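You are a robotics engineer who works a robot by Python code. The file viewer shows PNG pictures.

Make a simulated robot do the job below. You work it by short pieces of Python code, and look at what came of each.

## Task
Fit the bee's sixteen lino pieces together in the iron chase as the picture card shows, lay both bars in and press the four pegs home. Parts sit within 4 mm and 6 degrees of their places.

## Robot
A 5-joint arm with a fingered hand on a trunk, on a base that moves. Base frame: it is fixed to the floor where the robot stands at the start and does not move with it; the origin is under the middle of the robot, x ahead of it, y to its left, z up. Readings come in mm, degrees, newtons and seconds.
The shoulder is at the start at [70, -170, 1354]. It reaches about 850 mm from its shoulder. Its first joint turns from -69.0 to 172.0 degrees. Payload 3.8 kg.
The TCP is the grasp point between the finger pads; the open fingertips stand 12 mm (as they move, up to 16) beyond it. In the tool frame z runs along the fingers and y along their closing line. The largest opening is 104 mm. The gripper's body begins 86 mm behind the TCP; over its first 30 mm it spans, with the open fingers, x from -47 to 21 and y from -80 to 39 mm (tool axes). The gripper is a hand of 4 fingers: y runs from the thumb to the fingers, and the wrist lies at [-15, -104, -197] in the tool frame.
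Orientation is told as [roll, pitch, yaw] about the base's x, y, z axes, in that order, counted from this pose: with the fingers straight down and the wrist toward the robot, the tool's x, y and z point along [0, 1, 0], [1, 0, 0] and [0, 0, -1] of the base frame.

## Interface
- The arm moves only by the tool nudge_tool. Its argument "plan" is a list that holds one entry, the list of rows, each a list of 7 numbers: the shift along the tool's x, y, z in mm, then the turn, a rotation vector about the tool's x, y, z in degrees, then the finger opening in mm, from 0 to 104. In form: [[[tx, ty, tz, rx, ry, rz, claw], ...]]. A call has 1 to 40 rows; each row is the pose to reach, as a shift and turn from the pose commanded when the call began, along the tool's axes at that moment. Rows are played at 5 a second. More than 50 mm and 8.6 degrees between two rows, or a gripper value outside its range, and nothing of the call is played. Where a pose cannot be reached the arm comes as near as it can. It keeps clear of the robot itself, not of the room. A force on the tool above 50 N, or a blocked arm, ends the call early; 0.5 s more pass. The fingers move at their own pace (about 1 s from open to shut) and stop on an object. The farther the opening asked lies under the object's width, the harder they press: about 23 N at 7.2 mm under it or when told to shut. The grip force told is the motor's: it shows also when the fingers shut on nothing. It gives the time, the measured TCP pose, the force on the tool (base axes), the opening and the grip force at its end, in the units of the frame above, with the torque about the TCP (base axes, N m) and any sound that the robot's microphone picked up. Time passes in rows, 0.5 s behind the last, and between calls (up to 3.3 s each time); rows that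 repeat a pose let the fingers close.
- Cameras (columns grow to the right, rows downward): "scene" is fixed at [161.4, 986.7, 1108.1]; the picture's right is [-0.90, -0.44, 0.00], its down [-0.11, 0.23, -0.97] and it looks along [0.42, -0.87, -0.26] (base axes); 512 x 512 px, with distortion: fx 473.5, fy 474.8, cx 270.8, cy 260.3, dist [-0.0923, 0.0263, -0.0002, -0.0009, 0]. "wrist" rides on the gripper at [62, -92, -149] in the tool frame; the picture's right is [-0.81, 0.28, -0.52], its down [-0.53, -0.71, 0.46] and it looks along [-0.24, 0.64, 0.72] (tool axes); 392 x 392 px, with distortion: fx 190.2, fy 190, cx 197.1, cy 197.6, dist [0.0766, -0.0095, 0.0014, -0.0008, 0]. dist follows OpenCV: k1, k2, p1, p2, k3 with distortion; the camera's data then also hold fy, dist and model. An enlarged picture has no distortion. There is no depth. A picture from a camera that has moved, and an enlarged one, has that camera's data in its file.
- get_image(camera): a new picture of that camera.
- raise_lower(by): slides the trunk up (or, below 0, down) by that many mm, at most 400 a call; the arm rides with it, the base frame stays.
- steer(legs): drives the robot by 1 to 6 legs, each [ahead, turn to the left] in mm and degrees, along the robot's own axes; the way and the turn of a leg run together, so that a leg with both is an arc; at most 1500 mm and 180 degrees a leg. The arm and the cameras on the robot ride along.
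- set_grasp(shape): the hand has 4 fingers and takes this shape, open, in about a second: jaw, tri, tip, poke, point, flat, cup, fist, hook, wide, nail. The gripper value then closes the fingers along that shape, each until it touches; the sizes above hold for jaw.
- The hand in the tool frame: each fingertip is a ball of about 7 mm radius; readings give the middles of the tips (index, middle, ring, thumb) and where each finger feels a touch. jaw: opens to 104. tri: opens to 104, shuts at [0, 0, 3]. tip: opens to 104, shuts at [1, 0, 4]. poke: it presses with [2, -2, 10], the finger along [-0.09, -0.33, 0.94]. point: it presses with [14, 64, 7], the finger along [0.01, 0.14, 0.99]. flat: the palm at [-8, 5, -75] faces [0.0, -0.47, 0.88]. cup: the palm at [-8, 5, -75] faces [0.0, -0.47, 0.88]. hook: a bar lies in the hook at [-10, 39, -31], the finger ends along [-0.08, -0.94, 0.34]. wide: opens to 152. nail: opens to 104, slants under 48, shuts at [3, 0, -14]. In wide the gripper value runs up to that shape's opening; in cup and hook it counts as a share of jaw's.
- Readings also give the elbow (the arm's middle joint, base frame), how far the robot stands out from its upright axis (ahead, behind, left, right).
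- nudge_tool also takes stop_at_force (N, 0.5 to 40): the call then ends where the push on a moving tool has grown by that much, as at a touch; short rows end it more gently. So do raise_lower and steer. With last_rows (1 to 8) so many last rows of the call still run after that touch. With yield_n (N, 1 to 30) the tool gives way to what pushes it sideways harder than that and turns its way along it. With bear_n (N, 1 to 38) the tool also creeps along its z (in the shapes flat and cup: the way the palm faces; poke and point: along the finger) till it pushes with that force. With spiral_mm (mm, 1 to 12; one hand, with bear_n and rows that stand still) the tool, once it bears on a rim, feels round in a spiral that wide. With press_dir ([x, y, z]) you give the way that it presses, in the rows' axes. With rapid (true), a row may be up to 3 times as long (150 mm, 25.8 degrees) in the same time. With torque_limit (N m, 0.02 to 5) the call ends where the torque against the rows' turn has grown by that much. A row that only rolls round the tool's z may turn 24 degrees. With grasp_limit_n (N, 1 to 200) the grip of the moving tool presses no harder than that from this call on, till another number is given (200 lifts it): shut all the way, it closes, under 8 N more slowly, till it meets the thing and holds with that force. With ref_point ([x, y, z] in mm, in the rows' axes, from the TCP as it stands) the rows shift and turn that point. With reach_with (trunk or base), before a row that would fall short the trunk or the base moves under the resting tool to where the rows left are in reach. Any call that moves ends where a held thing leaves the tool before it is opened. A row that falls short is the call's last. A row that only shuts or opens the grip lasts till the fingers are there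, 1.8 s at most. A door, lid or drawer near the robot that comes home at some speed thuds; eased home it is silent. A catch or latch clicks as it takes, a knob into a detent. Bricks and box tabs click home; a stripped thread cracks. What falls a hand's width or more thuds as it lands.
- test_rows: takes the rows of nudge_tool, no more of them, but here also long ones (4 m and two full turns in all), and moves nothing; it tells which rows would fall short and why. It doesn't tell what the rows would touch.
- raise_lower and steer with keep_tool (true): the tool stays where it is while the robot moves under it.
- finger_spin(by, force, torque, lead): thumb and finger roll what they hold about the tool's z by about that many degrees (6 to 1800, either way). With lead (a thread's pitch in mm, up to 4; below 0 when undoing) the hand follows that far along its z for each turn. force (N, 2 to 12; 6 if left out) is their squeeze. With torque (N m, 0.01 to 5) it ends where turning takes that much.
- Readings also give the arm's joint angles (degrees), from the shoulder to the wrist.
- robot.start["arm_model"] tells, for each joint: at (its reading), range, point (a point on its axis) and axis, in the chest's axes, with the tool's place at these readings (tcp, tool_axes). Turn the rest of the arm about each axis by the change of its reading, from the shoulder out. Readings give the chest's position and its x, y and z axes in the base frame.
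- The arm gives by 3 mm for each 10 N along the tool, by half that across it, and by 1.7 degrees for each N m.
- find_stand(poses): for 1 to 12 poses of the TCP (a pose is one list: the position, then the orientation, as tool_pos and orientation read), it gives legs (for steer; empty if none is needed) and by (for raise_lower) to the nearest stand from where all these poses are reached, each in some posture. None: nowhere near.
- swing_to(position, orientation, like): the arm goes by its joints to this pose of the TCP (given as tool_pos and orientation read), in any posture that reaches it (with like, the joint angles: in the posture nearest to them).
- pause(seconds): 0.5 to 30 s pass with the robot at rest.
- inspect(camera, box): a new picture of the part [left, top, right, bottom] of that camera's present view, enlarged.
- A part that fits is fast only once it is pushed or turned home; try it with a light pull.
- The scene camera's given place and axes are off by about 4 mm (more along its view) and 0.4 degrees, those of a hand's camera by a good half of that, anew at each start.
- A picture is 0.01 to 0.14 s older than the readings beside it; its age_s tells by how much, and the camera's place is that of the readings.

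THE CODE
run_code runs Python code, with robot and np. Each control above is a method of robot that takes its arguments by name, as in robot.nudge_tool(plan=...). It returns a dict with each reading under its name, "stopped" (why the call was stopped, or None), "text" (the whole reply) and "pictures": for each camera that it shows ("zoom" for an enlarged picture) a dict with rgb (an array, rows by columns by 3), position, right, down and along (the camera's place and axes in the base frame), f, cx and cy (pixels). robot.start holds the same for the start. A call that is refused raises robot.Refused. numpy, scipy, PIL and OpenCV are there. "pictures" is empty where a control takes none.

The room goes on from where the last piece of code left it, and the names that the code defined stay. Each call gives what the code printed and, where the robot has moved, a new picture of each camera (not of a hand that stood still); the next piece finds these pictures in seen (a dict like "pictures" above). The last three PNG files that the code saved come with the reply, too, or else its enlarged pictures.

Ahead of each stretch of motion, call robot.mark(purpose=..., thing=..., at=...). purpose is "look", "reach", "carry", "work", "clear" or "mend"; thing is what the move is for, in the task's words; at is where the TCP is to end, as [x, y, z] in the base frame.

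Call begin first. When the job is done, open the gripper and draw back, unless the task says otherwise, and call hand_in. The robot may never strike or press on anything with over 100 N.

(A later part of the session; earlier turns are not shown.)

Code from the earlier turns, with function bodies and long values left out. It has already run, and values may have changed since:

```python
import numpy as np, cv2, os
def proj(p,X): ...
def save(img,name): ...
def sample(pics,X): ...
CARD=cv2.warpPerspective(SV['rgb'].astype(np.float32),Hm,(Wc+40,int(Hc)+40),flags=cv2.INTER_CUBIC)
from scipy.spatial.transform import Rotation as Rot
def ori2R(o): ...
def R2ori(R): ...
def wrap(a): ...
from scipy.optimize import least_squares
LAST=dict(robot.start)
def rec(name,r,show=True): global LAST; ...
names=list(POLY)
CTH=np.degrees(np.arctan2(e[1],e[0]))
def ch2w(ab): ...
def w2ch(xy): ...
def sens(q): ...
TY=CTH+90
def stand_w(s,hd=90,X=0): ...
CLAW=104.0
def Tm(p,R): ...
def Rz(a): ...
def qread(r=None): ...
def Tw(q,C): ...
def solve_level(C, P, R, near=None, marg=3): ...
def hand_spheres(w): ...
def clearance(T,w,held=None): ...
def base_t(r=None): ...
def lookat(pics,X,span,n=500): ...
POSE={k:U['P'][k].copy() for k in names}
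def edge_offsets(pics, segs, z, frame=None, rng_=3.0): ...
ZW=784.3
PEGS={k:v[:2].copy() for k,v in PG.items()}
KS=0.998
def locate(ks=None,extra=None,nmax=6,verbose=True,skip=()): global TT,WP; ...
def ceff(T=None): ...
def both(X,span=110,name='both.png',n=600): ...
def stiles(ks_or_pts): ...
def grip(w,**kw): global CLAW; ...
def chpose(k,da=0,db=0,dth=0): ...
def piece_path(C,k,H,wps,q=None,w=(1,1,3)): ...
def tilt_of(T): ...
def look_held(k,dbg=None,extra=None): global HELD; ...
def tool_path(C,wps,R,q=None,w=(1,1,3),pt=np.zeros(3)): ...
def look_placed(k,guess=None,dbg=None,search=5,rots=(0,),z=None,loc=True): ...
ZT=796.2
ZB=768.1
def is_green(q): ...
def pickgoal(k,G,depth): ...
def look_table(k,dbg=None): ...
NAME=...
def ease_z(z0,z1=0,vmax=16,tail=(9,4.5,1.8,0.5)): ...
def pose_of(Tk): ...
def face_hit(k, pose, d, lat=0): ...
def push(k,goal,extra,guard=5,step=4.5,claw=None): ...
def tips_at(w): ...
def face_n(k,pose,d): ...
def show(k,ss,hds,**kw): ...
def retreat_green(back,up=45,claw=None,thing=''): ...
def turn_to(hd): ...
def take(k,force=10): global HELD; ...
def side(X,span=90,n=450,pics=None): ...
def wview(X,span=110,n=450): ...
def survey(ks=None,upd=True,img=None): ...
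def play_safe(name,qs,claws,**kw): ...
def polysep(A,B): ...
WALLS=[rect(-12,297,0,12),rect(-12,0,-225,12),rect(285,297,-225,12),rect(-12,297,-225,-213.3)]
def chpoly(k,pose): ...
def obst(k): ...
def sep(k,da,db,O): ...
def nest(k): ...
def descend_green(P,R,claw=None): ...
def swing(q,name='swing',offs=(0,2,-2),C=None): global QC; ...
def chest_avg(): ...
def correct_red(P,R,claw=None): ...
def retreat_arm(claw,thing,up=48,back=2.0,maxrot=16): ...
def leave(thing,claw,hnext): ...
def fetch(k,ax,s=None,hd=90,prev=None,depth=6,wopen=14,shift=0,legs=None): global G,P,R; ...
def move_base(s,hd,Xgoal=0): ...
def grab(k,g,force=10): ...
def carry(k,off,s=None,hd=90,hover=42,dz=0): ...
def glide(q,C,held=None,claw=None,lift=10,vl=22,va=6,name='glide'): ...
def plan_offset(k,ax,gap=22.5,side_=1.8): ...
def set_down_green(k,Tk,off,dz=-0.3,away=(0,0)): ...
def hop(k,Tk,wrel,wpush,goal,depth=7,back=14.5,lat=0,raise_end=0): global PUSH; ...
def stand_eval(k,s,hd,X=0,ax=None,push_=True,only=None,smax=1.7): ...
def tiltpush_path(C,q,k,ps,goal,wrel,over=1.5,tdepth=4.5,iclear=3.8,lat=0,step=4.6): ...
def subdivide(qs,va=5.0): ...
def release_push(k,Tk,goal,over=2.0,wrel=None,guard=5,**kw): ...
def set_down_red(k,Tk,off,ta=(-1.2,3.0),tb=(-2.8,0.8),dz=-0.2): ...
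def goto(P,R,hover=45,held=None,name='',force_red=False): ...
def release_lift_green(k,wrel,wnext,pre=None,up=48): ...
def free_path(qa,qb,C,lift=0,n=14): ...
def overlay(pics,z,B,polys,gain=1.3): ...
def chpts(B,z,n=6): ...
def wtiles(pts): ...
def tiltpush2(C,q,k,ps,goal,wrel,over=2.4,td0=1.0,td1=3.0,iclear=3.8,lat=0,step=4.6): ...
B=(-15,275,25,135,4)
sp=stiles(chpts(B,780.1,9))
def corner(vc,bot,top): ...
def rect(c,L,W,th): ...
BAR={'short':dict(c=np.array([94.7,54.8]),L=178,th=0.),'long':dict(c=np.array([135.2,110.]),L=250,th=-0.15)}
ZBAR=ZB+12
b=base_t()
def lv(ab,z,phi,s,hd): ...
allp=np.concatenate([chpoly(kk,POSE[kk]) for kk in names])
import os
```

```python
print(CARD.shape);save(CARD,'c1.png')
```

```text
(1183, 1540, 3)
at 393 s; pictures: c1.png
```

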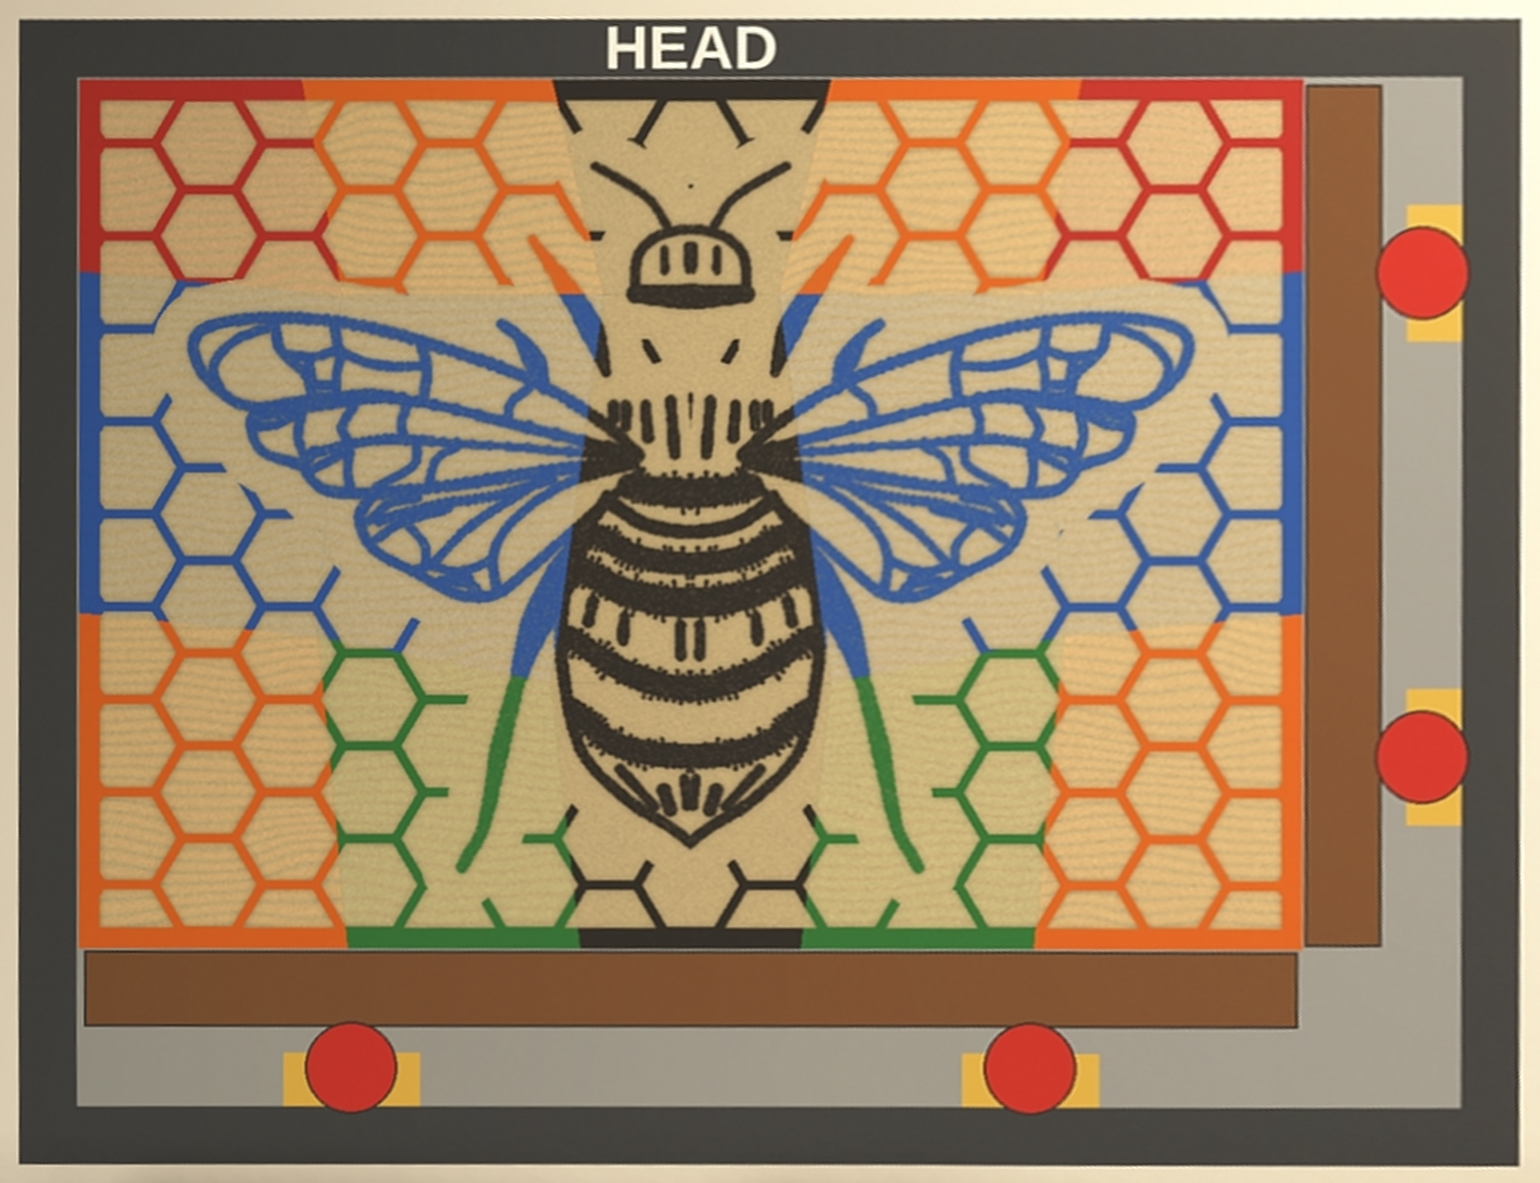

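```python
from scipy.ndimage import gaussian_filter1d
NAME['short']='short bar';NAME['long']='long bar'
def barT(c,th,z): return Tm(np.r_[ch2w([c])[0],z],Rz(CTH+th))
def bar_corners(T,L): return np.array([[x,y,z] for x in(-L/2,L/2) for y in(-7.5,7.5) for z in(-6,6)])@T[:3,:3].T+T[:3,3]
def bar_pts(T,L,n=9): return np.array([[x,y,z] for x in np.linspace(-L/2,L/2,n) for y in(-7.5,7.5) for z in(-6,6)])@T[:3,:3].T+T[:3,3]
def hidden(o,X,Tt,w,block=True,grow=2.5):
    v=X-o;d=np.linalg.norm(v,axis=1);u=v/d[:,None];h=np.zeros(len(X),bool)
    if Tt is not None:
        S=hand_spheres(w)[:12];S=np.r_[S,[[0,-w/2*.85-11,-33,11],[0,-w/2*.6-20,-68,24],[0,w/2+14,-28,11],[0,w/2+14,-48,13]]];c=S[:,:3]@Tt[:3,:3].T+Tt[:3,3]
        for ci,ri in zip(c,S[:,3]):
            t=u@(ci-o);h|=(np.linalg.norm(o+u*t[:,None]-ci,axis=1)<ri+grow)&(t<d+ri)&(np.linalg.norm(ci-o)>ri+5)
    if block:
        for s in np.arange(0.8,90,0.8):
            p=X-u*s;ab=w2ch(p[:,:2]);a_,b_=ab.T;z=p[:,2]
            h|=(a_>-.5)&(a_<251.6)&(b_<0)&(b_>-180.5)&(z<ZT+.4)
            ins=(a_>-12)&(a_<297)&(b_<12)&(b_>-225.3);h|=ins&~((a_>0)&(a_<285)&(b_<0)&(b_>-213.3))&(z<ZW+.3)
    return h
def bar_edges(T,L,o,step=8):
    H=np.array([L/2,7.5,6]);ol=(o-T[:3,3])@T[:3,:3];out=[]
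    for ax in range(3):
        i,j=[m for m in range(3) if m!=ax]
        for si in(-1,1):
            for sj in(-1,1):
                vi=si*ol[i]>H[i];vj=sj*ol[j]>H[j]
                if not(vi or vj): continue
                ts=np.arange(-H[0]+5,H[0]-4,step) if ax==0 else np.array([-.4,.4])*H[ax]
                for t in ts:
                    p=np.zeros(3);p[ax]=t;p[i]=si*(H[i]-.15);p[j]=sj*(H[j]-.15);e=np.eye(3)[ax];nn=np.zeros(3);nn[i]=si;nn[j]=sj
                    out.append((p,e,nn,vi!=vj,ax))
    return out
def fit_bar(T0,L,sets,Tt=None,w=10,rngs=(4,2,1.2),prior=(5,5,5,1.5,3,3),verbose=True):
    T=T0.copy()
    def mk(x): 
        T=T0@Tm(x[:3],Rot.from_rotvec(x[3:],degrees=True).as_matrix());return T
    x=np.zeros(6)
    for rg in rngs:
        obs=[];T=mk(x)
        for si,pics in enumerate(sets):
            o=np.array(pics[0]['position']);E=[e for e in bar_edges(T,L,o) if e[3]]
            p=np.array([e[0] for e in E]);X=p@T[:3,:3].T+T[:3,3];e=np.array([e[1] for e in E])@T[:3,:3].T;nn=np.array([e_[2] for e_ in E])@T[:3,:3].T
            n=np.cross(e,X-o);n/=np.linalg.norm(n,axis=1)[:,None];n*=np.sign(((X-T[:3,3]-e*np.where(np.array([e_[4] for e_ in E])==0,p[:,0],0)[:,None])*n).sum(1))[:,None]
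            hid=hidden(o,X,Tt,w)|hidden(o,X+n*1.2,Tt,w)
            s=np.arange(-rg-1,rg+1.01,.1);tt=np.linspace(-2,2,5)
            pts=X[:,None,None]+n[:,None,None]*s[None,:,None,None]+e[:,None,None]*tt[None,None,:,None]
            im=sample(pics,pts.reshape(-1,3)).reshape(len(X),len(s),len(tt),3).astype(float);bad=(im.sum(3)<1).any((1,2));im=im.mean(2)
            g=np.linalg.norm(gaussian_filter1d(im,2.5,axis=1,order=1),axis=2)
            for m in range(len(X)):
                if hid[m] or bad[m]: continue
                ins=im[m,np.maximum(np.arange(len(s))-7,0)];brown=(ins[:,0]>1.22*ins[:,1])&(ins[:,0]<2.3*ins[:,1])&(ins[:,1]>1.1*ins[:,2])&(ins[:,0]<185)
                gg=g[m]*brown*np.exp(-(s/(2*rg))**2);gg[:10]=0;gg[-10:]=0;i=gg.argmax()
                if gg[i]>1.2 and g[m,i]>=g[m,i-1] and g[m,i]>=g[m,i+1]: obs.append((p[m],n[m],n[m]@X[m]+s[i],min(1,gg[i]/4)*(2 if E[m][4] else 1),si,E[m][4]))
        P_=np.array([o_[0] for o_ in obs]);N_=np.array([o_[1] for o_ in obs]);D_=np.array([o_[2] for o_ in obs]);W_=np.array([o_[3] for o_ in obs])
        def f(x):
            T=mk(x);return np.r_[(((P_@T[:3,:3].T+T[:3,3])*N_).sum(1)-D_)*W_/0.3,x/np.array(prior)*2]
        sol=least_squares(f,x,loss='cauchy',f_scale=1.5);x=sol.x
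    T=mk(x);res=sol.fun[:len(obs)]/W_*.3
    if verbose:
        for si in range(len(sets)):
            m=np.array([o_[4]==si for o_ in obs]);en=np.array([o_[5]>0 for o_ in obs])
            if m.any(): print('  set',si,'n',m.sum(),'ends',(m&en).sum(),'med|res|',np.median(np.abs(res[m])).round(2),'end res',res[m&en].round(1))
        print('  bar',barinfo(T,L))
    return T
def barinfo(T,L):
    c=w2ch(T[:2,3])[0];e=T[:3,0];ends=[T[:3,3]+e*s*L/2 for s in(-1,1)]
    return 'centre %s z %.1f yaw %.2f pitch %.1f roll %.1f ends %s'%(c.round(1),T[2,3],wrap(np.degrees(np.arctan2(e[1],e[0]))-CTH),np.degrees(np.arcsin(e[2])),np.degrees(np.arcsin(T[2,1])),[np.r_[w2ch(p[:2])[0],p[2]].round(1).tolist() for p in ends])
def draw_bar(T,L,sets,name='barfit.png',n=420,span=60):
    rows=[]
    for pics in sets:
        row=[]
        for s in(-1,0,1):
            vc=lookat(pics,T[:3,3]+T[:3,0]*s*(L/2-8),span,n);im=np.clip(vc['rgb']*1.3,0,255).astype(np.uint8).copy();uv=proj(vc,bar_corners(T,L))
            for i in range(8):
                for bit in(1,2,4):
                    if not i&bit and np.abs(uv[[i,i|bit]]).max()<2e4: cv2.line(im,tuple(np.round(uv[i]*16).astype(int)),tuple(np.round(uv[i|bit]*16).astype(int)),(0,255,255),1,cv2.LINE_AA,4)
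            row.append(im)
        rows.append(np.concatenate(row,1))
    save(np.concatenate(rows,0),name)
for nm,b in BAR.items():
    T0=barT(b['c'],b['th'],ZB+6);sp=stiles(bar_pts(T0,b['L']))
    b['T']=fit_bar(T0,b['L'],[sp],prior=(5,5,.02,.05,.01,3))
draw_bar(BAR['long']['T'],250,[sp])
```

```text
set 0 n 32 ends 7 med|res| 0.09 end res [-0.9 -0.1 -0.1 -0.1 -0.1  0.  -0.1]
  bar centre [95.3 55.6] z 774.1 yaw -0.37 pitch 0.0 roll 0.0 ends [[6.3, 56.2, 774.1], [184.3, 55.0, 774.1]]
  set 0 n 59 ends 7 med|res| 0.17 end res [-0.9 -0.3 -0.2  0.   0.   0.1  0.1]
  bar centre [135.3 110.5] z 774.1 yaw -0.46 pitch 0.0 roll 0.0 ends [[10.3, 111.5, 774.1], [260.3, 109.5, 774.1]]
at 393 s; pictures: barfit.png
```

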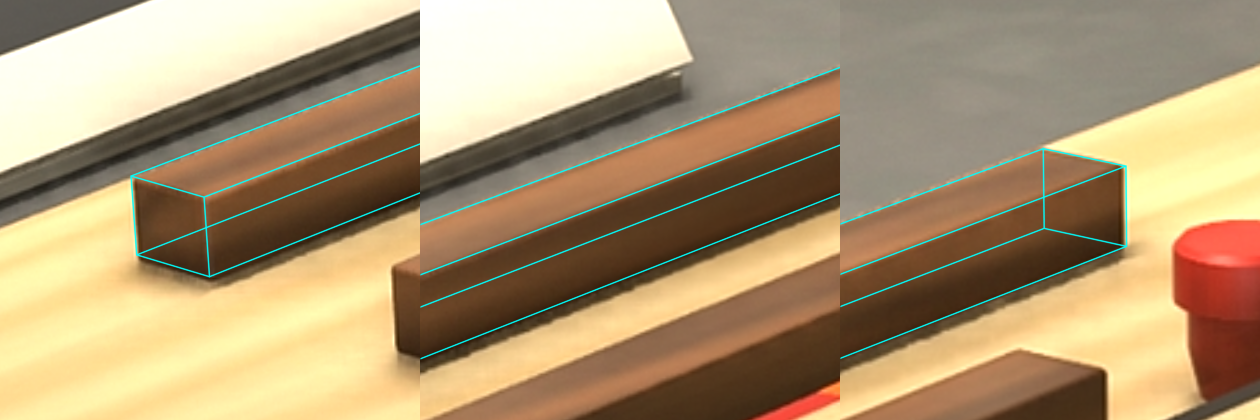

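```python
def retreat_arm(claw,thing,up=48,back=2.0,maxrot=16):
    C=ceff();T0=TT;tt=np.array(LAST['fingertips'][3]);t0=T0[:3,:3]@tt+T0[:3,3];b=-T0[:3,1].copy();b[2]=0;b*=back/np.linalg.norm(b)
    wp=[t0+b+[0,0,1.5]]+[t0+b+[0,0,up*s] for s in (.2,.48,.76,.94,1)]
    qs=tool_path(C,wp,T0[:3,:3],pt=tt,w=(1,1,1))
    rot=[np.degrees(Rot.from_matrix(T0[:3,:3].T@Tw(q_,C)[:3,:3]).magnitude()) for q_ in qs]
    low=[clearance(Tw(q_,C),claw)[0] for q_ in qs];print('  retreat rot',np.round(rot),'low',np.round(low))
    if max(rot)>maxrot or low[-1]<ZT+22 or np.diff(np.r_[0,rot]).max()>6: return False
    robot.mark(purpose='clear',thing=thing,at=[float(v) for v in Tw(qs[-1],C)[:3,3]])
    n=2 if claw>CLAW else 3
    play_safe('retreat',qs,[CLAW]*n+[claw]*(6-n));return True
def bargoal(nm,z=ZB+13.0):
    T=BAR[nm]['T'];yaw=np.degrees(np.arctan2(T[1,0],T[0,0]))+90
    R=ori2R([0,0,yaw]);return np.r_[T[:2,3]-R[:2,0]*0.2,z],R
k='short';P,R=bargoal(k);print(P,R2ori(R))
assert retreat_arm(28,NAME['orBR'])
robot.mark(purpose='reach',thing=NAME[k],at=[float(v) for v in P])
g=goto(P,R,45,name=k)
e=bar_pts(BAR[k]['T'],178);T=locate(extra=e);print('to go',P-T[:3,3])
```

```text
[663.68 195.86 781.1 ] [ 0.    0.   -9.09]
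  retreat rot [0. 2. 4. 6. 8. 9.] low [789. 797. 810. 823. 832. 835.]
retreat t 394.8 stop None pos [440.4, 100.0, 849.9] ori [8.1, -9.1, 89.4] F [0.7, 0.9, -0.2] w 26.9 ff 0.1
  dq [-0.05 -0.05  0.4  -0.3  -0.24]
goto short green q [  4.  37.  29. -31.  87.] trunk 20.6 sens [ 0.39  0.09 -9.31 -1.44  1.  ]
trunk 20.6 t 395.7 stop None pos [439.5, 100.8, 870.5] ori [8.1, -9.0, 89.3] F [0.0, 0.0, -0.1] w 26.3 ff 0.1
swing t 398.2 stop None pos [663.3, 196.5, 826.6] ori [0.1, -3.7, -9.2] F [0.2, 0.0, -0.1] w 26.3 ff 0.1
  goal [663.68 195.86 826.1 ] [-0.04 -3.85 -9.1 ] dq [ 0.1  -0.11 -0.26  0.22  0.14]
locate [('redL', 0.2), ('orTL', 0.6), ('head', 1.0), ('orTR', 0.5)] tool [662.99 196.53 825.03] [ 0.19 -3.73 -9.28] vs reading [-0.31  0.03 -1.57]
to go [  0.69  -0.67 -43.93]
at 398 s; pictures: scene, wrist, 2496_zoom.png, 2497_zoom.png, 2498_zoom.png
```

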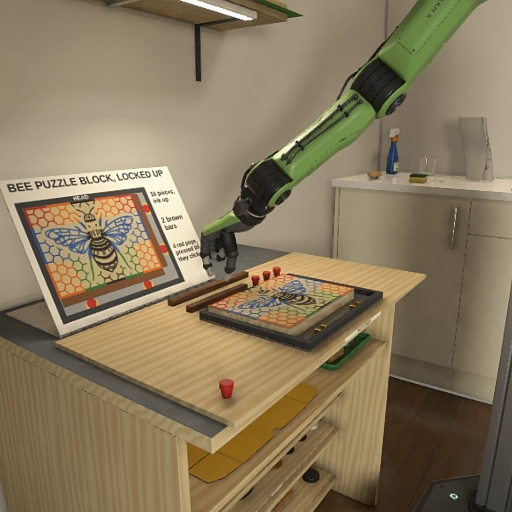

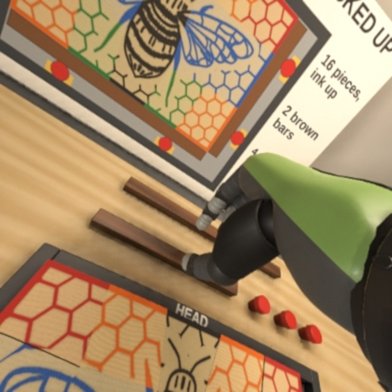

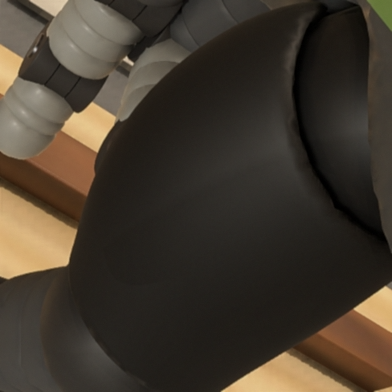

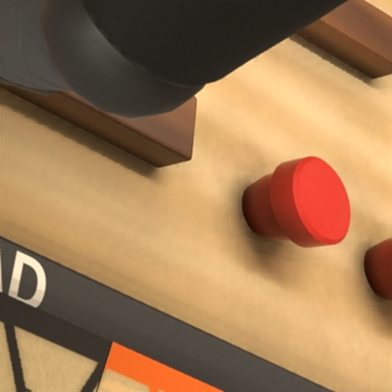

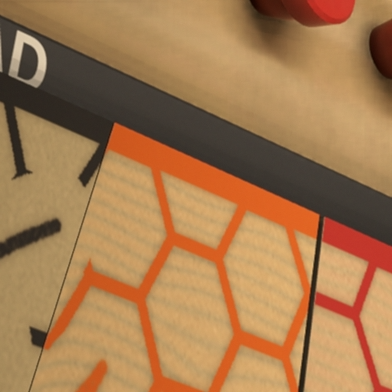

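```python
for nm,b in BAR.items():
    T0=b['T'];wp_=wtiles(bar_pts(T0,b['L'],14));sp=stiles(bar_pts(T0,b['L']))
    print(nm,'wrist only');Tw_=fit_bar(T0,b['L'],[wp_],TT,26,rngs=(2.5,1.5,1.2),prior=(5,5,.02,.05,.01,3))
    print(nm,'both');b['T2']=fit_bar(T0,b['L'],[sp,wp_],TT,26,rngs=(2.5,1.5,1.2),prior=(5,5,.02,.05,.01,3))
    if nm=='short': draw_bar(b['T2'],b['L'],[sp,wp_])
print(LAST['fingertips'])
_=both(TT[:3,3]+[0,0,5],80)
```

```text
short wrist only
  set 0 n 24 ends 0 med|res| 0.17 end res []
  bar centre [95.2 52.9] z 774.1 yaw -0.57 pitch 0.0 roll -0.0 ends [[6.2, 53.8, 774.1], [184.2, 52.0, 774.1]]
short both
  set 0 n 32 ends 7 med|res| 0.1 end res [-0.9 -0.1 -0.1 -0.  -0.1 -0.  -0. ]
  bar centre [95.3 55.6] z 774.1 yaw -0.39 pitch 0.0 roll 0.0 ends [[6.3, 56.2, 774.1], [184.3, 55.0, 774.1]]
long wrist only
  set 0 n 17 ends 0 med|res| 0.11 end res []
  bar centre [135.3 108.3] z 774.1 yaw -0.39 pitch 0.0 roll 0.0 ends [[10.3, 109.1, 774.1], [260.3, 107.4, 774.1]]
long both
  set 0 n 38 ends 7 med|res| 1.02 end res [ 0.1  0.2 -1.  -0.1 -0.1 -0.  -0. ]
  set 1 n 21 ends 2 med|res| 0.07 end res [-1. -1.]
  bar centre [133.2 108.5] z 774.1 yaw -0.23 pitch 0.0 roll 0.0 ends [[8.2, 109.0, 774.1], [258.2, 108.1, 774.1]]
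[[-0.2, 20.9, 3.7], [-7.9, -4.4, -46.7], [-25.2, -6.6, -55.3], [-0.4, -22.8, 3.3]]
at 398 s; pictures: barfit.png, both.png
```

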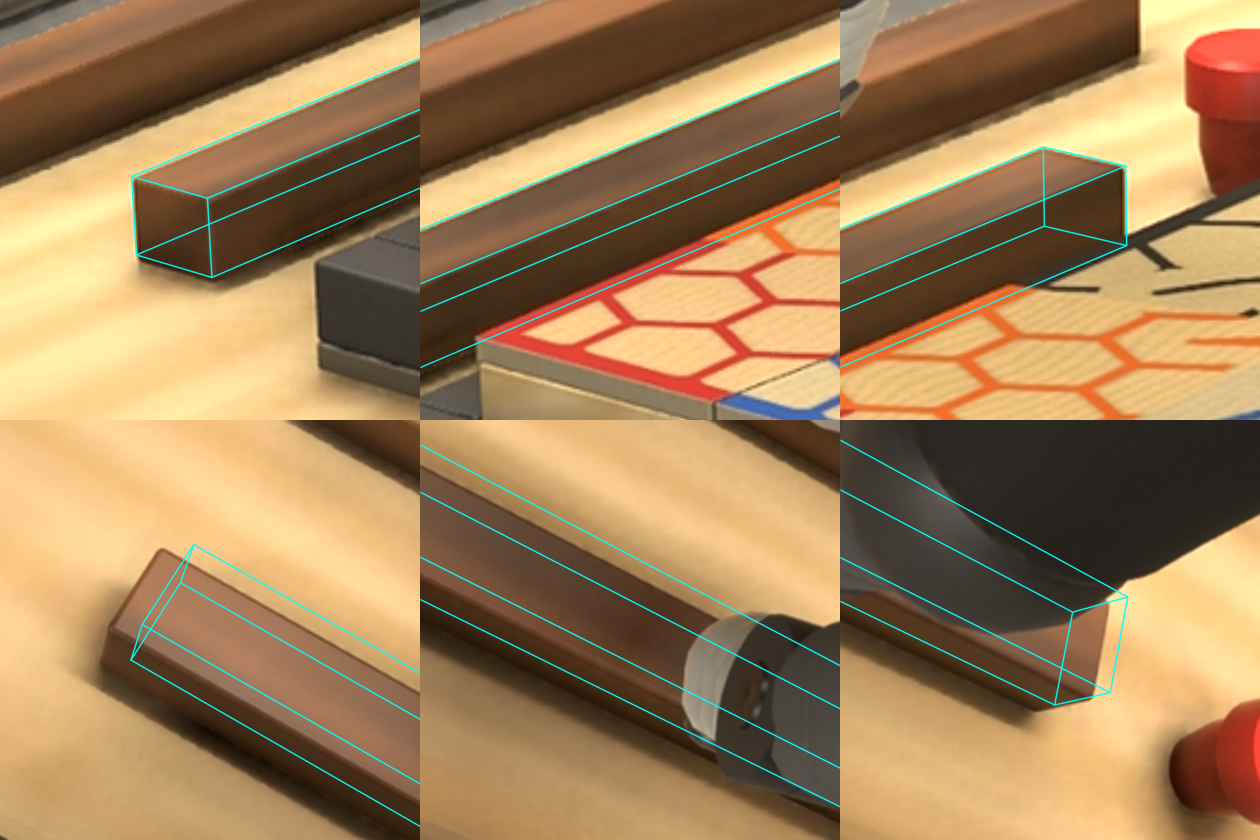

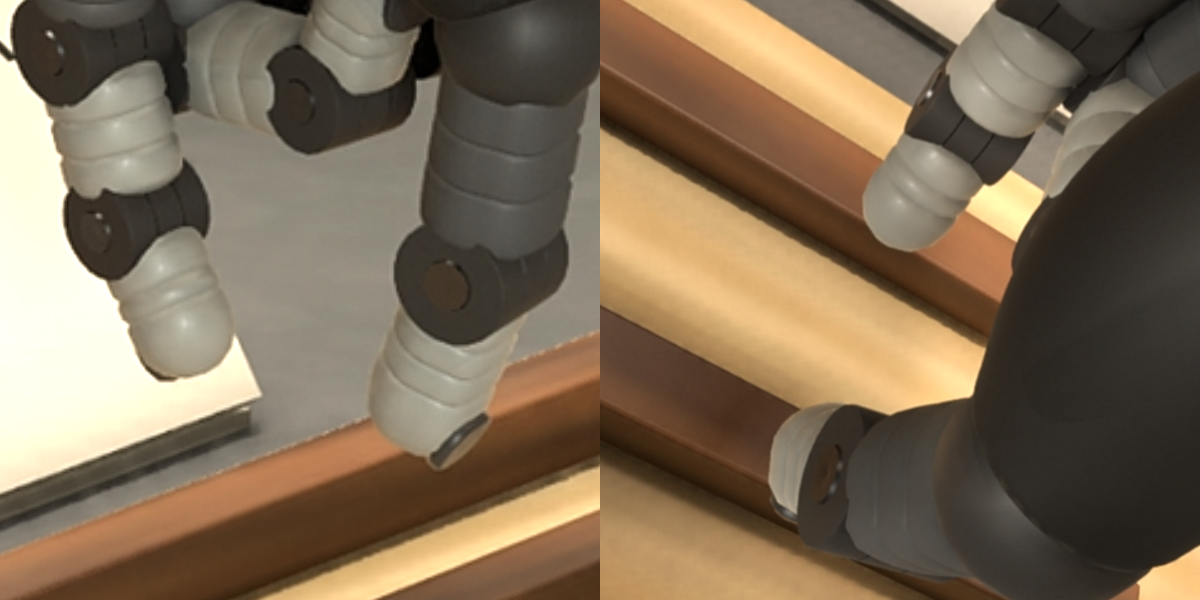

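```python
for nm,b in BAR.items():
    T0=b['T']@Tm([-3,-2.3,1.0],np.eye(3));wp_=wtiles(bar_pts(T0,b['L'],14));sp=stiles(bar_pts(T0,b['L']))
    print(nm,'wrist only');Tw_=fit_bar(T0@Tm([0,0,-1],np.eye(3)),b['L'],[wp_],TT,26,rngs=(2.5,1.5,1.2),prior=(5,5,.02,.05,.01,3))
    print(nm,'both');b['T2']=fit_bar(T0,b['L'],[sp,wp_],TT,26,rngs=(2.5,1.5,1.2),prior=(5,5,3,.05,1,3))
    if nm=='short': draw_bar(b['T2'],b['L'],[sp,wp_])
B=(-15,297,-15,30,4)
wp_=wtiles(chpts(B,ZW,12));sp=stiles(chpts(B,ZW,9))
save(np.concatenate([overlay(wp_,ZW,B,WALLS),overlay(sp,ZW,B,WALLS)],0),'c2.png')
```

```text
short wrist only
  set 0 n 28 ends 4 med|res| 0.11 end res [ 0.  -0.1  0.1 -0. ]
  bar centre [91.2 52.9] z 774.1 yaw -0.56 pitch 0.0 roll -0.0 ends [[2.2, 53.8, 774.1], [180.2, 52.0, 774.1]]
short both
  set 0 n 31 ends 6 med|res| 0.06 end res [-0.7  0.1  0.1  0.1  0.   0. ]
  set 1 n 28 ends 4 med|res| 0.11 end res [-0.1 -0.1  0.2  0.1]
  bar centre [91.5 52.3] z 775.8 yaw -0.15 pitch -0.0 roll 0.0 ends [[2.5, 52.5, 775.9], [180.5, 52.0, 775.8]]
long wrist only
  set 0 n 28 ends 4 med|res| 0.21 end res [ 0. -0.  0.  0.]
  bar centre [131.4 108.1] z 774.1 yaw -0.48 pitch 0.0 roll 0.0 ends [[6.4, 109.1, 774.1], [256.4, 107.0, 774.1]]
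long both
  set 0 n 60 ends 8 med|res| 0.34 end res [-0.1 -0.2 -0.2 -0.3  0.2  0.2  0.1  0.1]
  set 1 n 23 ends 4 med|res| 0.26 end res [-0.1 -0.1  0.   0. ]
  bar centre [131.6 107.2] z 775.4 yaw -0.25 pitch 0.0 roll 0.0 ends [[6.6, 107.8, 775.3], [256.6, 106.7, 775.5]]
at 398 s; pictures: barfit.png, c2.png
```

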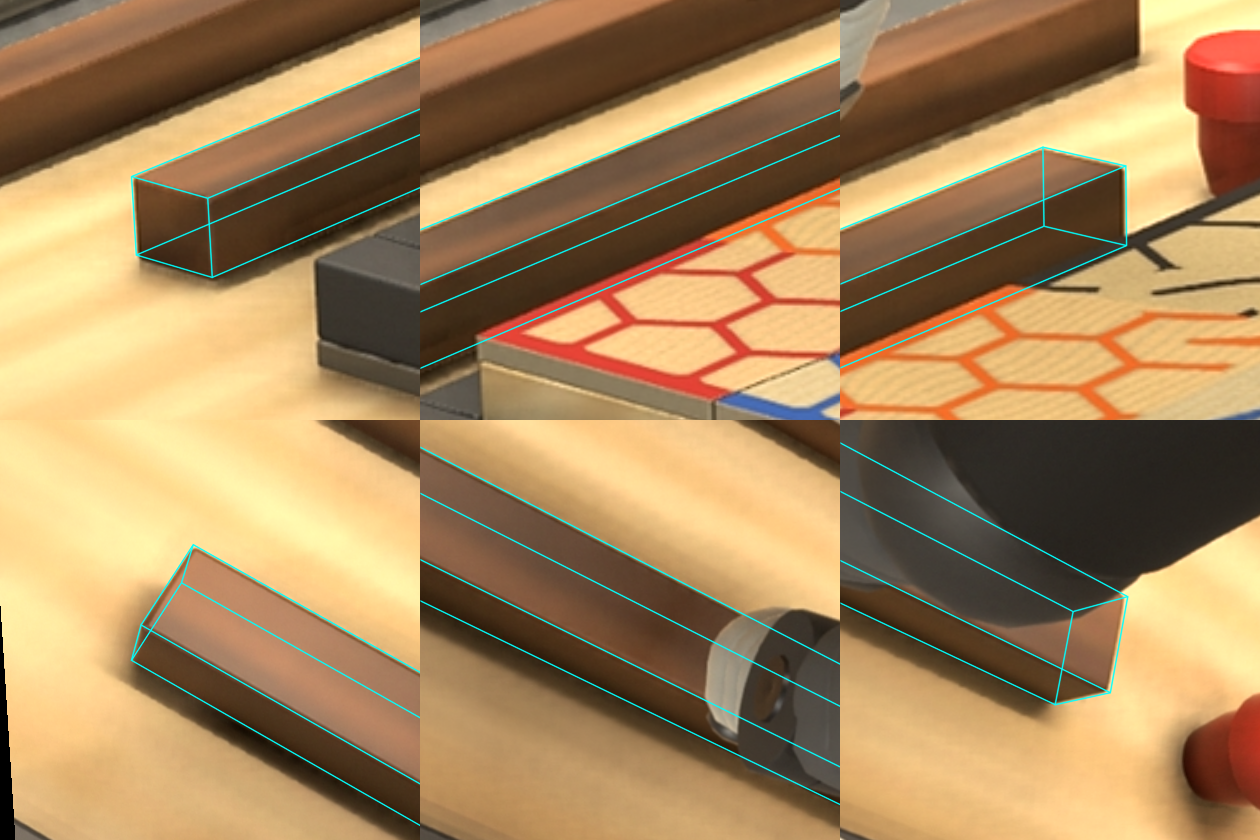

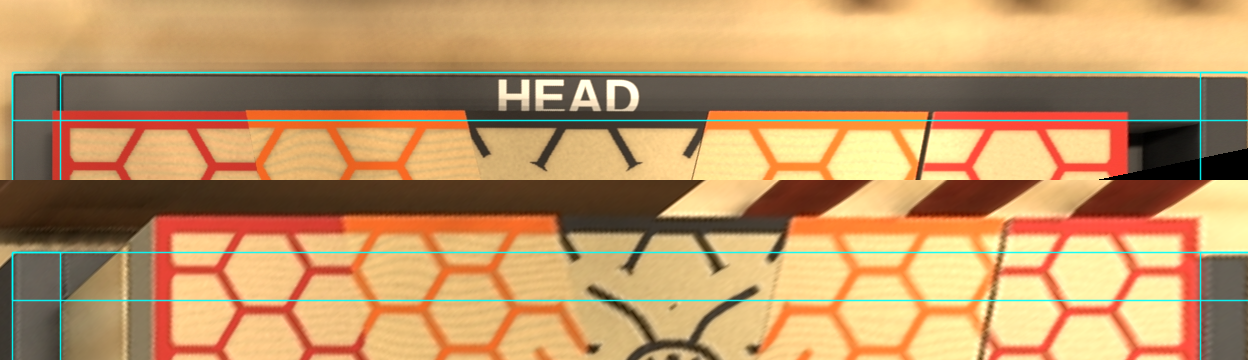

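```python
for b in BAR.values(): b['T']=b['T2']
print({kk:w2ch(np.array(v)[:2])[0] for kk,v in PEGS.items()} if isinstance(PEGS,dict) else w2ch(np.array(PEGS)[:,:2]))
B=(185,310,25,75,6)
wpP=wtiles(np.r_[chpts(B,792,10),chpts(B,768,10)]);spP=stiles(np.r_[chpts(B,792,6),chpts(B,768,6)])
cs=[w2ch(np.array(v)[:2])[0] for v in (PEGS.values() if isinstance(PEGS,dict) else PEGS)]
circ=lambda c,r:np.array(c)+r*np.c_[np.cos(np.linspace(0,2*np.pi,40)),np.sin(np.linspace(0,2*np.pi,40))]
save(np.concatenate([overlay(wpP,790.2,B,[circ(c,9.5) for c in cs[:3]],1.1),overlay(spP,790.2,B,[circ(c,9.5) for c in cs[:3]],1.1)],0),'c2.png')
p4=np.array(list(PEGS.values())[3] if isinstance(PEGS,dict) else PEGS[3])[:2]
sp4=stiles(np.r_[p4,779]+np.array([[x,y,z] for x in(-15,15) for y in(-15,15) for z in (-15,15)]))
v4=lookat(sp4,np.r_[p4,779],40,800);save(v4['rgb']*1.3,'p.png')
```

```text
{'peg1': array([214.2 ,  46.84]), 'peg2': array([257.05,  47.17]), 'peg3': array([299.91,  46.91]), 'peg4': array([-188.3, -200.6])}
at 398 s; pictures: c2.png, p.png
```

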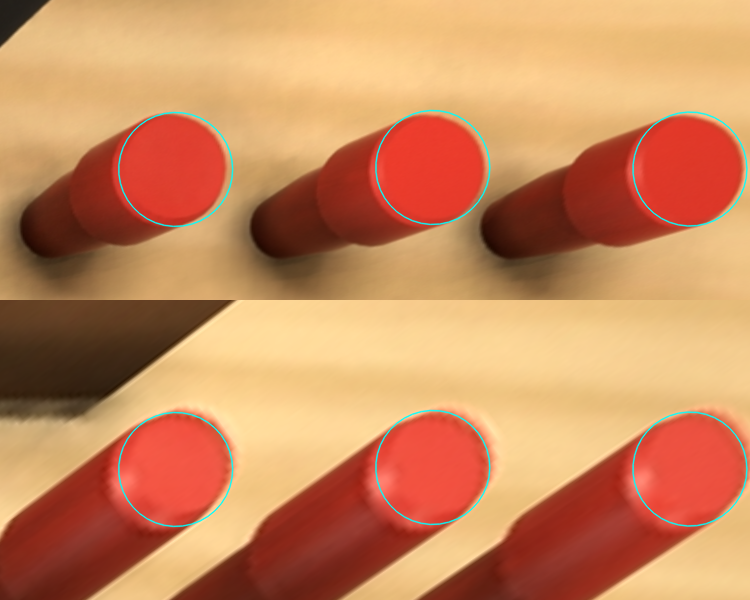

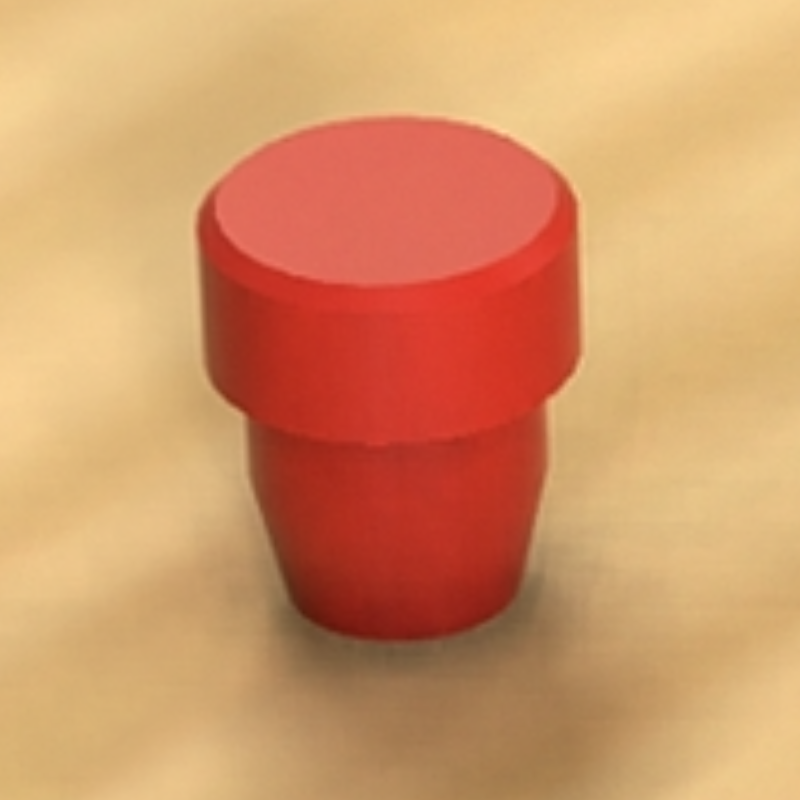

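```python
k='short';P,R=bargoal(k,782.3);print(P-TT[:3,3])
descend_green(P,R)
e=bar_pts(BAR[k]['T'],178,14);locate(extra=e);print('err (tool axes)',(P-TT[:3,3])@TT[:3,:3])
_=both(TT[:3,3]+[0,0,-3],80)
```

```text
[ -2.01   3.56 -42.73]
  end tilt [ 0.01  0.04 -8.87]
down t 400.3 stop None pos [660.4, 197.0, 781.7] ori [-0.4, 0.1, -8.5] F [0.3, 0.0, -0.5] w 26.3 ff 0.1
  dq [-0.08  0.01 -0.28  0.18 -0.34]
locate [('redL', 0.5), ('orTL', 1.0), ('head', 0.9), ('orTR', 0.2)] tool [661.41 197.34 781.73] [-0.45  0.02 -8.69] vs reading [1.01 0.34 0.03]
err (tool axes) [ 2.65 -0.84 -0.59]
at 400 s; pictures: scene, wrist, both.png
```

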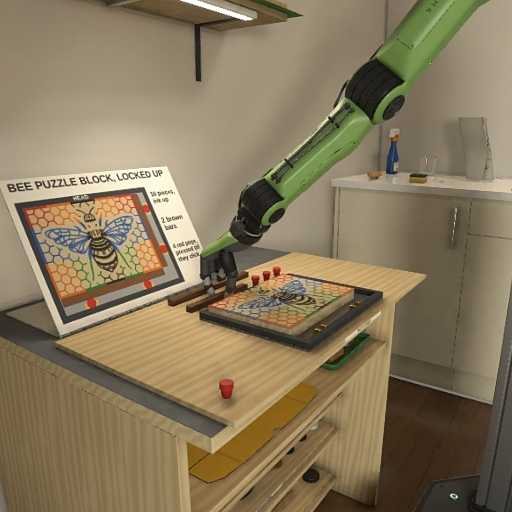

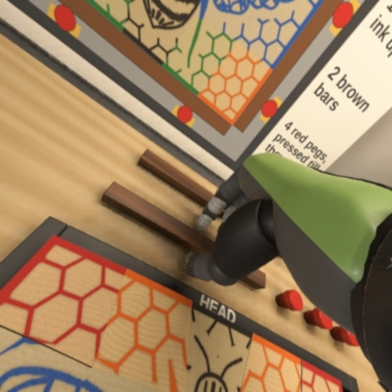

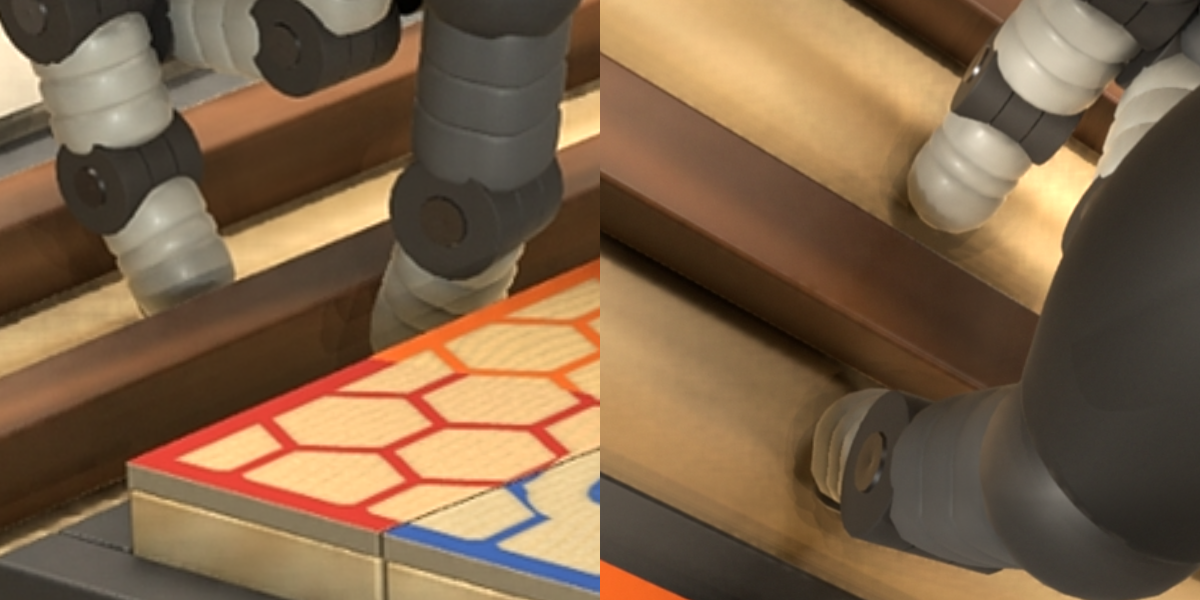

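```python
b=BAR[k];sp=stiles(bar_pts(b['T'],178))
T1=fit_bar(b['T'],178,[WP],TT,26,rngs=(2.5,1.5,1.2),prior=(5,5,.05,.05,.02,3))
T2=fit_bar(b['T'],178,[sp,WP],TT,26,rngs=(2.5,1.5,1.2),prior=(5,5,3,.05,1,3))
for T_ in (T1,T2): print((np.linalg.inv(TT)@T_)[:3,3])
draw_bar(T2,178,[sp,WP])
```

```text
set 0 n 23 ends 3 med|res| 0.09 end res [-0.  -0.   0.1]
  bar centre [91.5 52. ] z 775.8 yaw -0.39 pitch -0.0 roll -0.0 ends [[2.5, 52.6, 775.9], [180.5, 51.4, 775.8]]
  set 0 n 28 ends 7 med|res| 0.09 end res [-0.6  0.   0.   0.1 -0.   0.1 -0. ]
  set 1 n 23 ends 4 med|res| 0.08 end res [-0.1 -0.   0.2  0.1]
  bar centre [91.6 52.3] z 775.7 yaw -0.13 pitch -0.0 roll 0.0 ends [[2.6, 52.5, 775.8], [180.6, 52.1, 775.7]]
[ 2.87 -1.11  5.9 ]
[ 2.82 -0.79  5.97]
at 400 s; pictures: barfit.png
```

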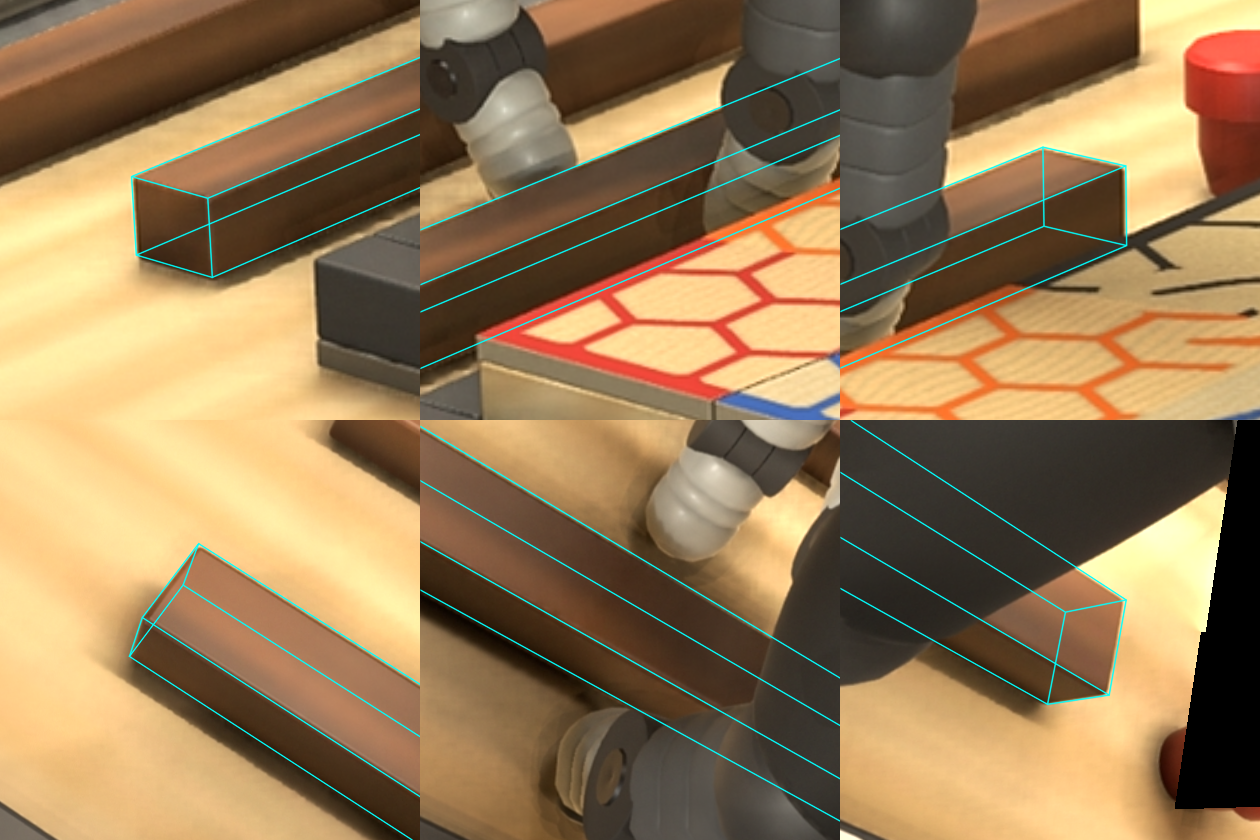

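```python
b['T']=T2;P,R=bargoal(k,782.2);P=P+R[:,0]*0.2
C=ceff();qs=tool_path(C,[TT[:3,3]+(P-TT[:3,3])*s for s in (.5,1)],R)
play_safe('trim',qs,CLAW);locate(extra=bar_pts(b['T'],178,14));e=(np.linalg.inv(TT)@b['T'])[:3,3];print(e)
if abs(e[0])<1.2:
    r=grip(0,grasp_limit_n=15)
    locate(extra=bar_pts(b['T'],178,14));sp=stiles(bar_pts(b['T'],178))
    Tb=fit_bar(b['T'],178,[sp,WP],TT,10,rngs=(3,1.5,1.2),prior=(5,5,3,2,1,3));HELD=np.linalg.inv(TT)@Tb;print(HELD.round(3))
    _=both(TT[:3,3]+[0,0,-3],80)
```

```text
trim t 401.0 stop None pos [661.4, 202.0, 781.6] ori [0.3, -0.1, -8.5] F [0.0, -0.1, 0.8] w 26.3 ff 0.1
  dq [-0.07  0.04  0.31  0.09  0.07]
locate [('redL', 0.7), ('orTL', 1.0), ('head', 0.8), ('orTR', 0.3)] tool [661.05 201.87 782.63] [ 0.25  0.   -8.68] vs reading [-0.35 -0.13  1.03]
[-1.67  0.24  6.88]
at 401 s; pictures: scene, wrist, 2643_zoom.png, 2644_zoom.png, 2645_zoom.png
```

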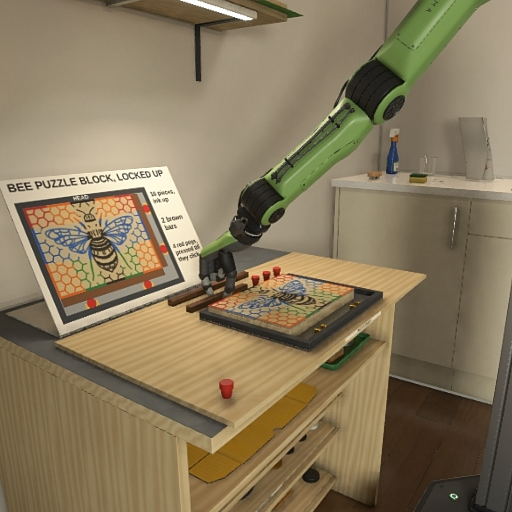

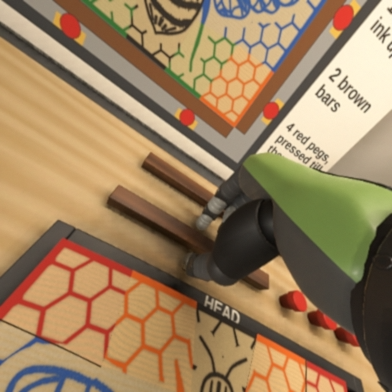

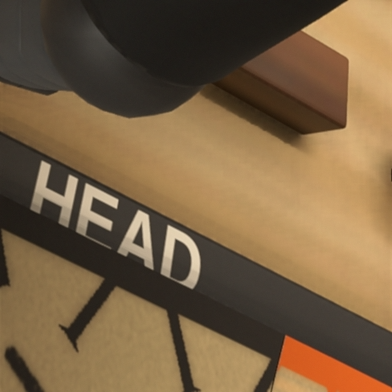

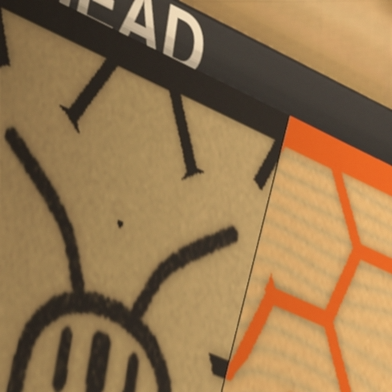

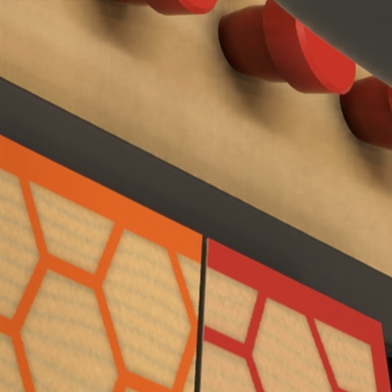

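```python
r=rec('pinch',robot.nudge_tool(plan=[[[-1.4,0,0.2,0,0,0,22],[-1.4,0,0.2,0,0,0,0],[-1.4,0,0.2,0,0,0,0]]],grasp_limit_n=15));CLAW=0;QC=qread()
print(r['fingertips'],r['touch'])
locate(extra=bar_pts(b['T'],178,14));sp=stiles(bar_pts(b['T'],178))
Tb=fit_bar(b['T'],178,[sp,WP],TT,10,rngs=(3,1.5,1.2),prior=(5,5,3,2,1,3));HELD=np.linalg.inv(TT)@Tb;print(HELD.round(3))
_=both(TT[:3,3]+[0,0,-3],80)
```

```text
pinch t 402.3 stop None pos [661.2, 199.5, 783.6] ori [0.3, -0.1, -8.5] F [-0.5, -0.3, 0.5] w 11.3 ff 14.6
[[1.4, 11.2, 3.9], [-8.8, -4.2, -48.6], [-24.6, -5.5, -57.1], [-0.4, -13.5, 2.9]] [[1.3, 7.0, 4.4], None, None, [-0.2, -8.6, 3.0]]
locate [('redL', 0.4), ('orTL', 0.8), ('head', 1.0), ('orTR', 0.4)] tool [660.61 200.36 782.77] [ 0.39 -0.03 -8.68] vs reading [-0.59  0.86 -0.83]
  set 0 n 27 ends 7 med|res| 0.09 end res [ 0.  -0.2 -0.   0.1  0.6  0.   0. ]
  set 1 n 20 ends 4 med|res| 0.08 end res [-0.1 -0.1  0.1  0.1]
  bar centre [91.2 51.7] z 775.8 yaw 0.37 pitch 0.1 roll 0.4 ends [[2.2, 51.2, 775.6], [180.1, 52.3, 776.0]]
[[-1.    0.01  0.01  0.29]
 [ 0.01  1.   -0.01 -0.13]
 [-0.01 -0.01 -1.    6.95]
 [ 0.    0.    0.    1.  ]]
at 402 s; pictures: scene, wrist, both.png
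```

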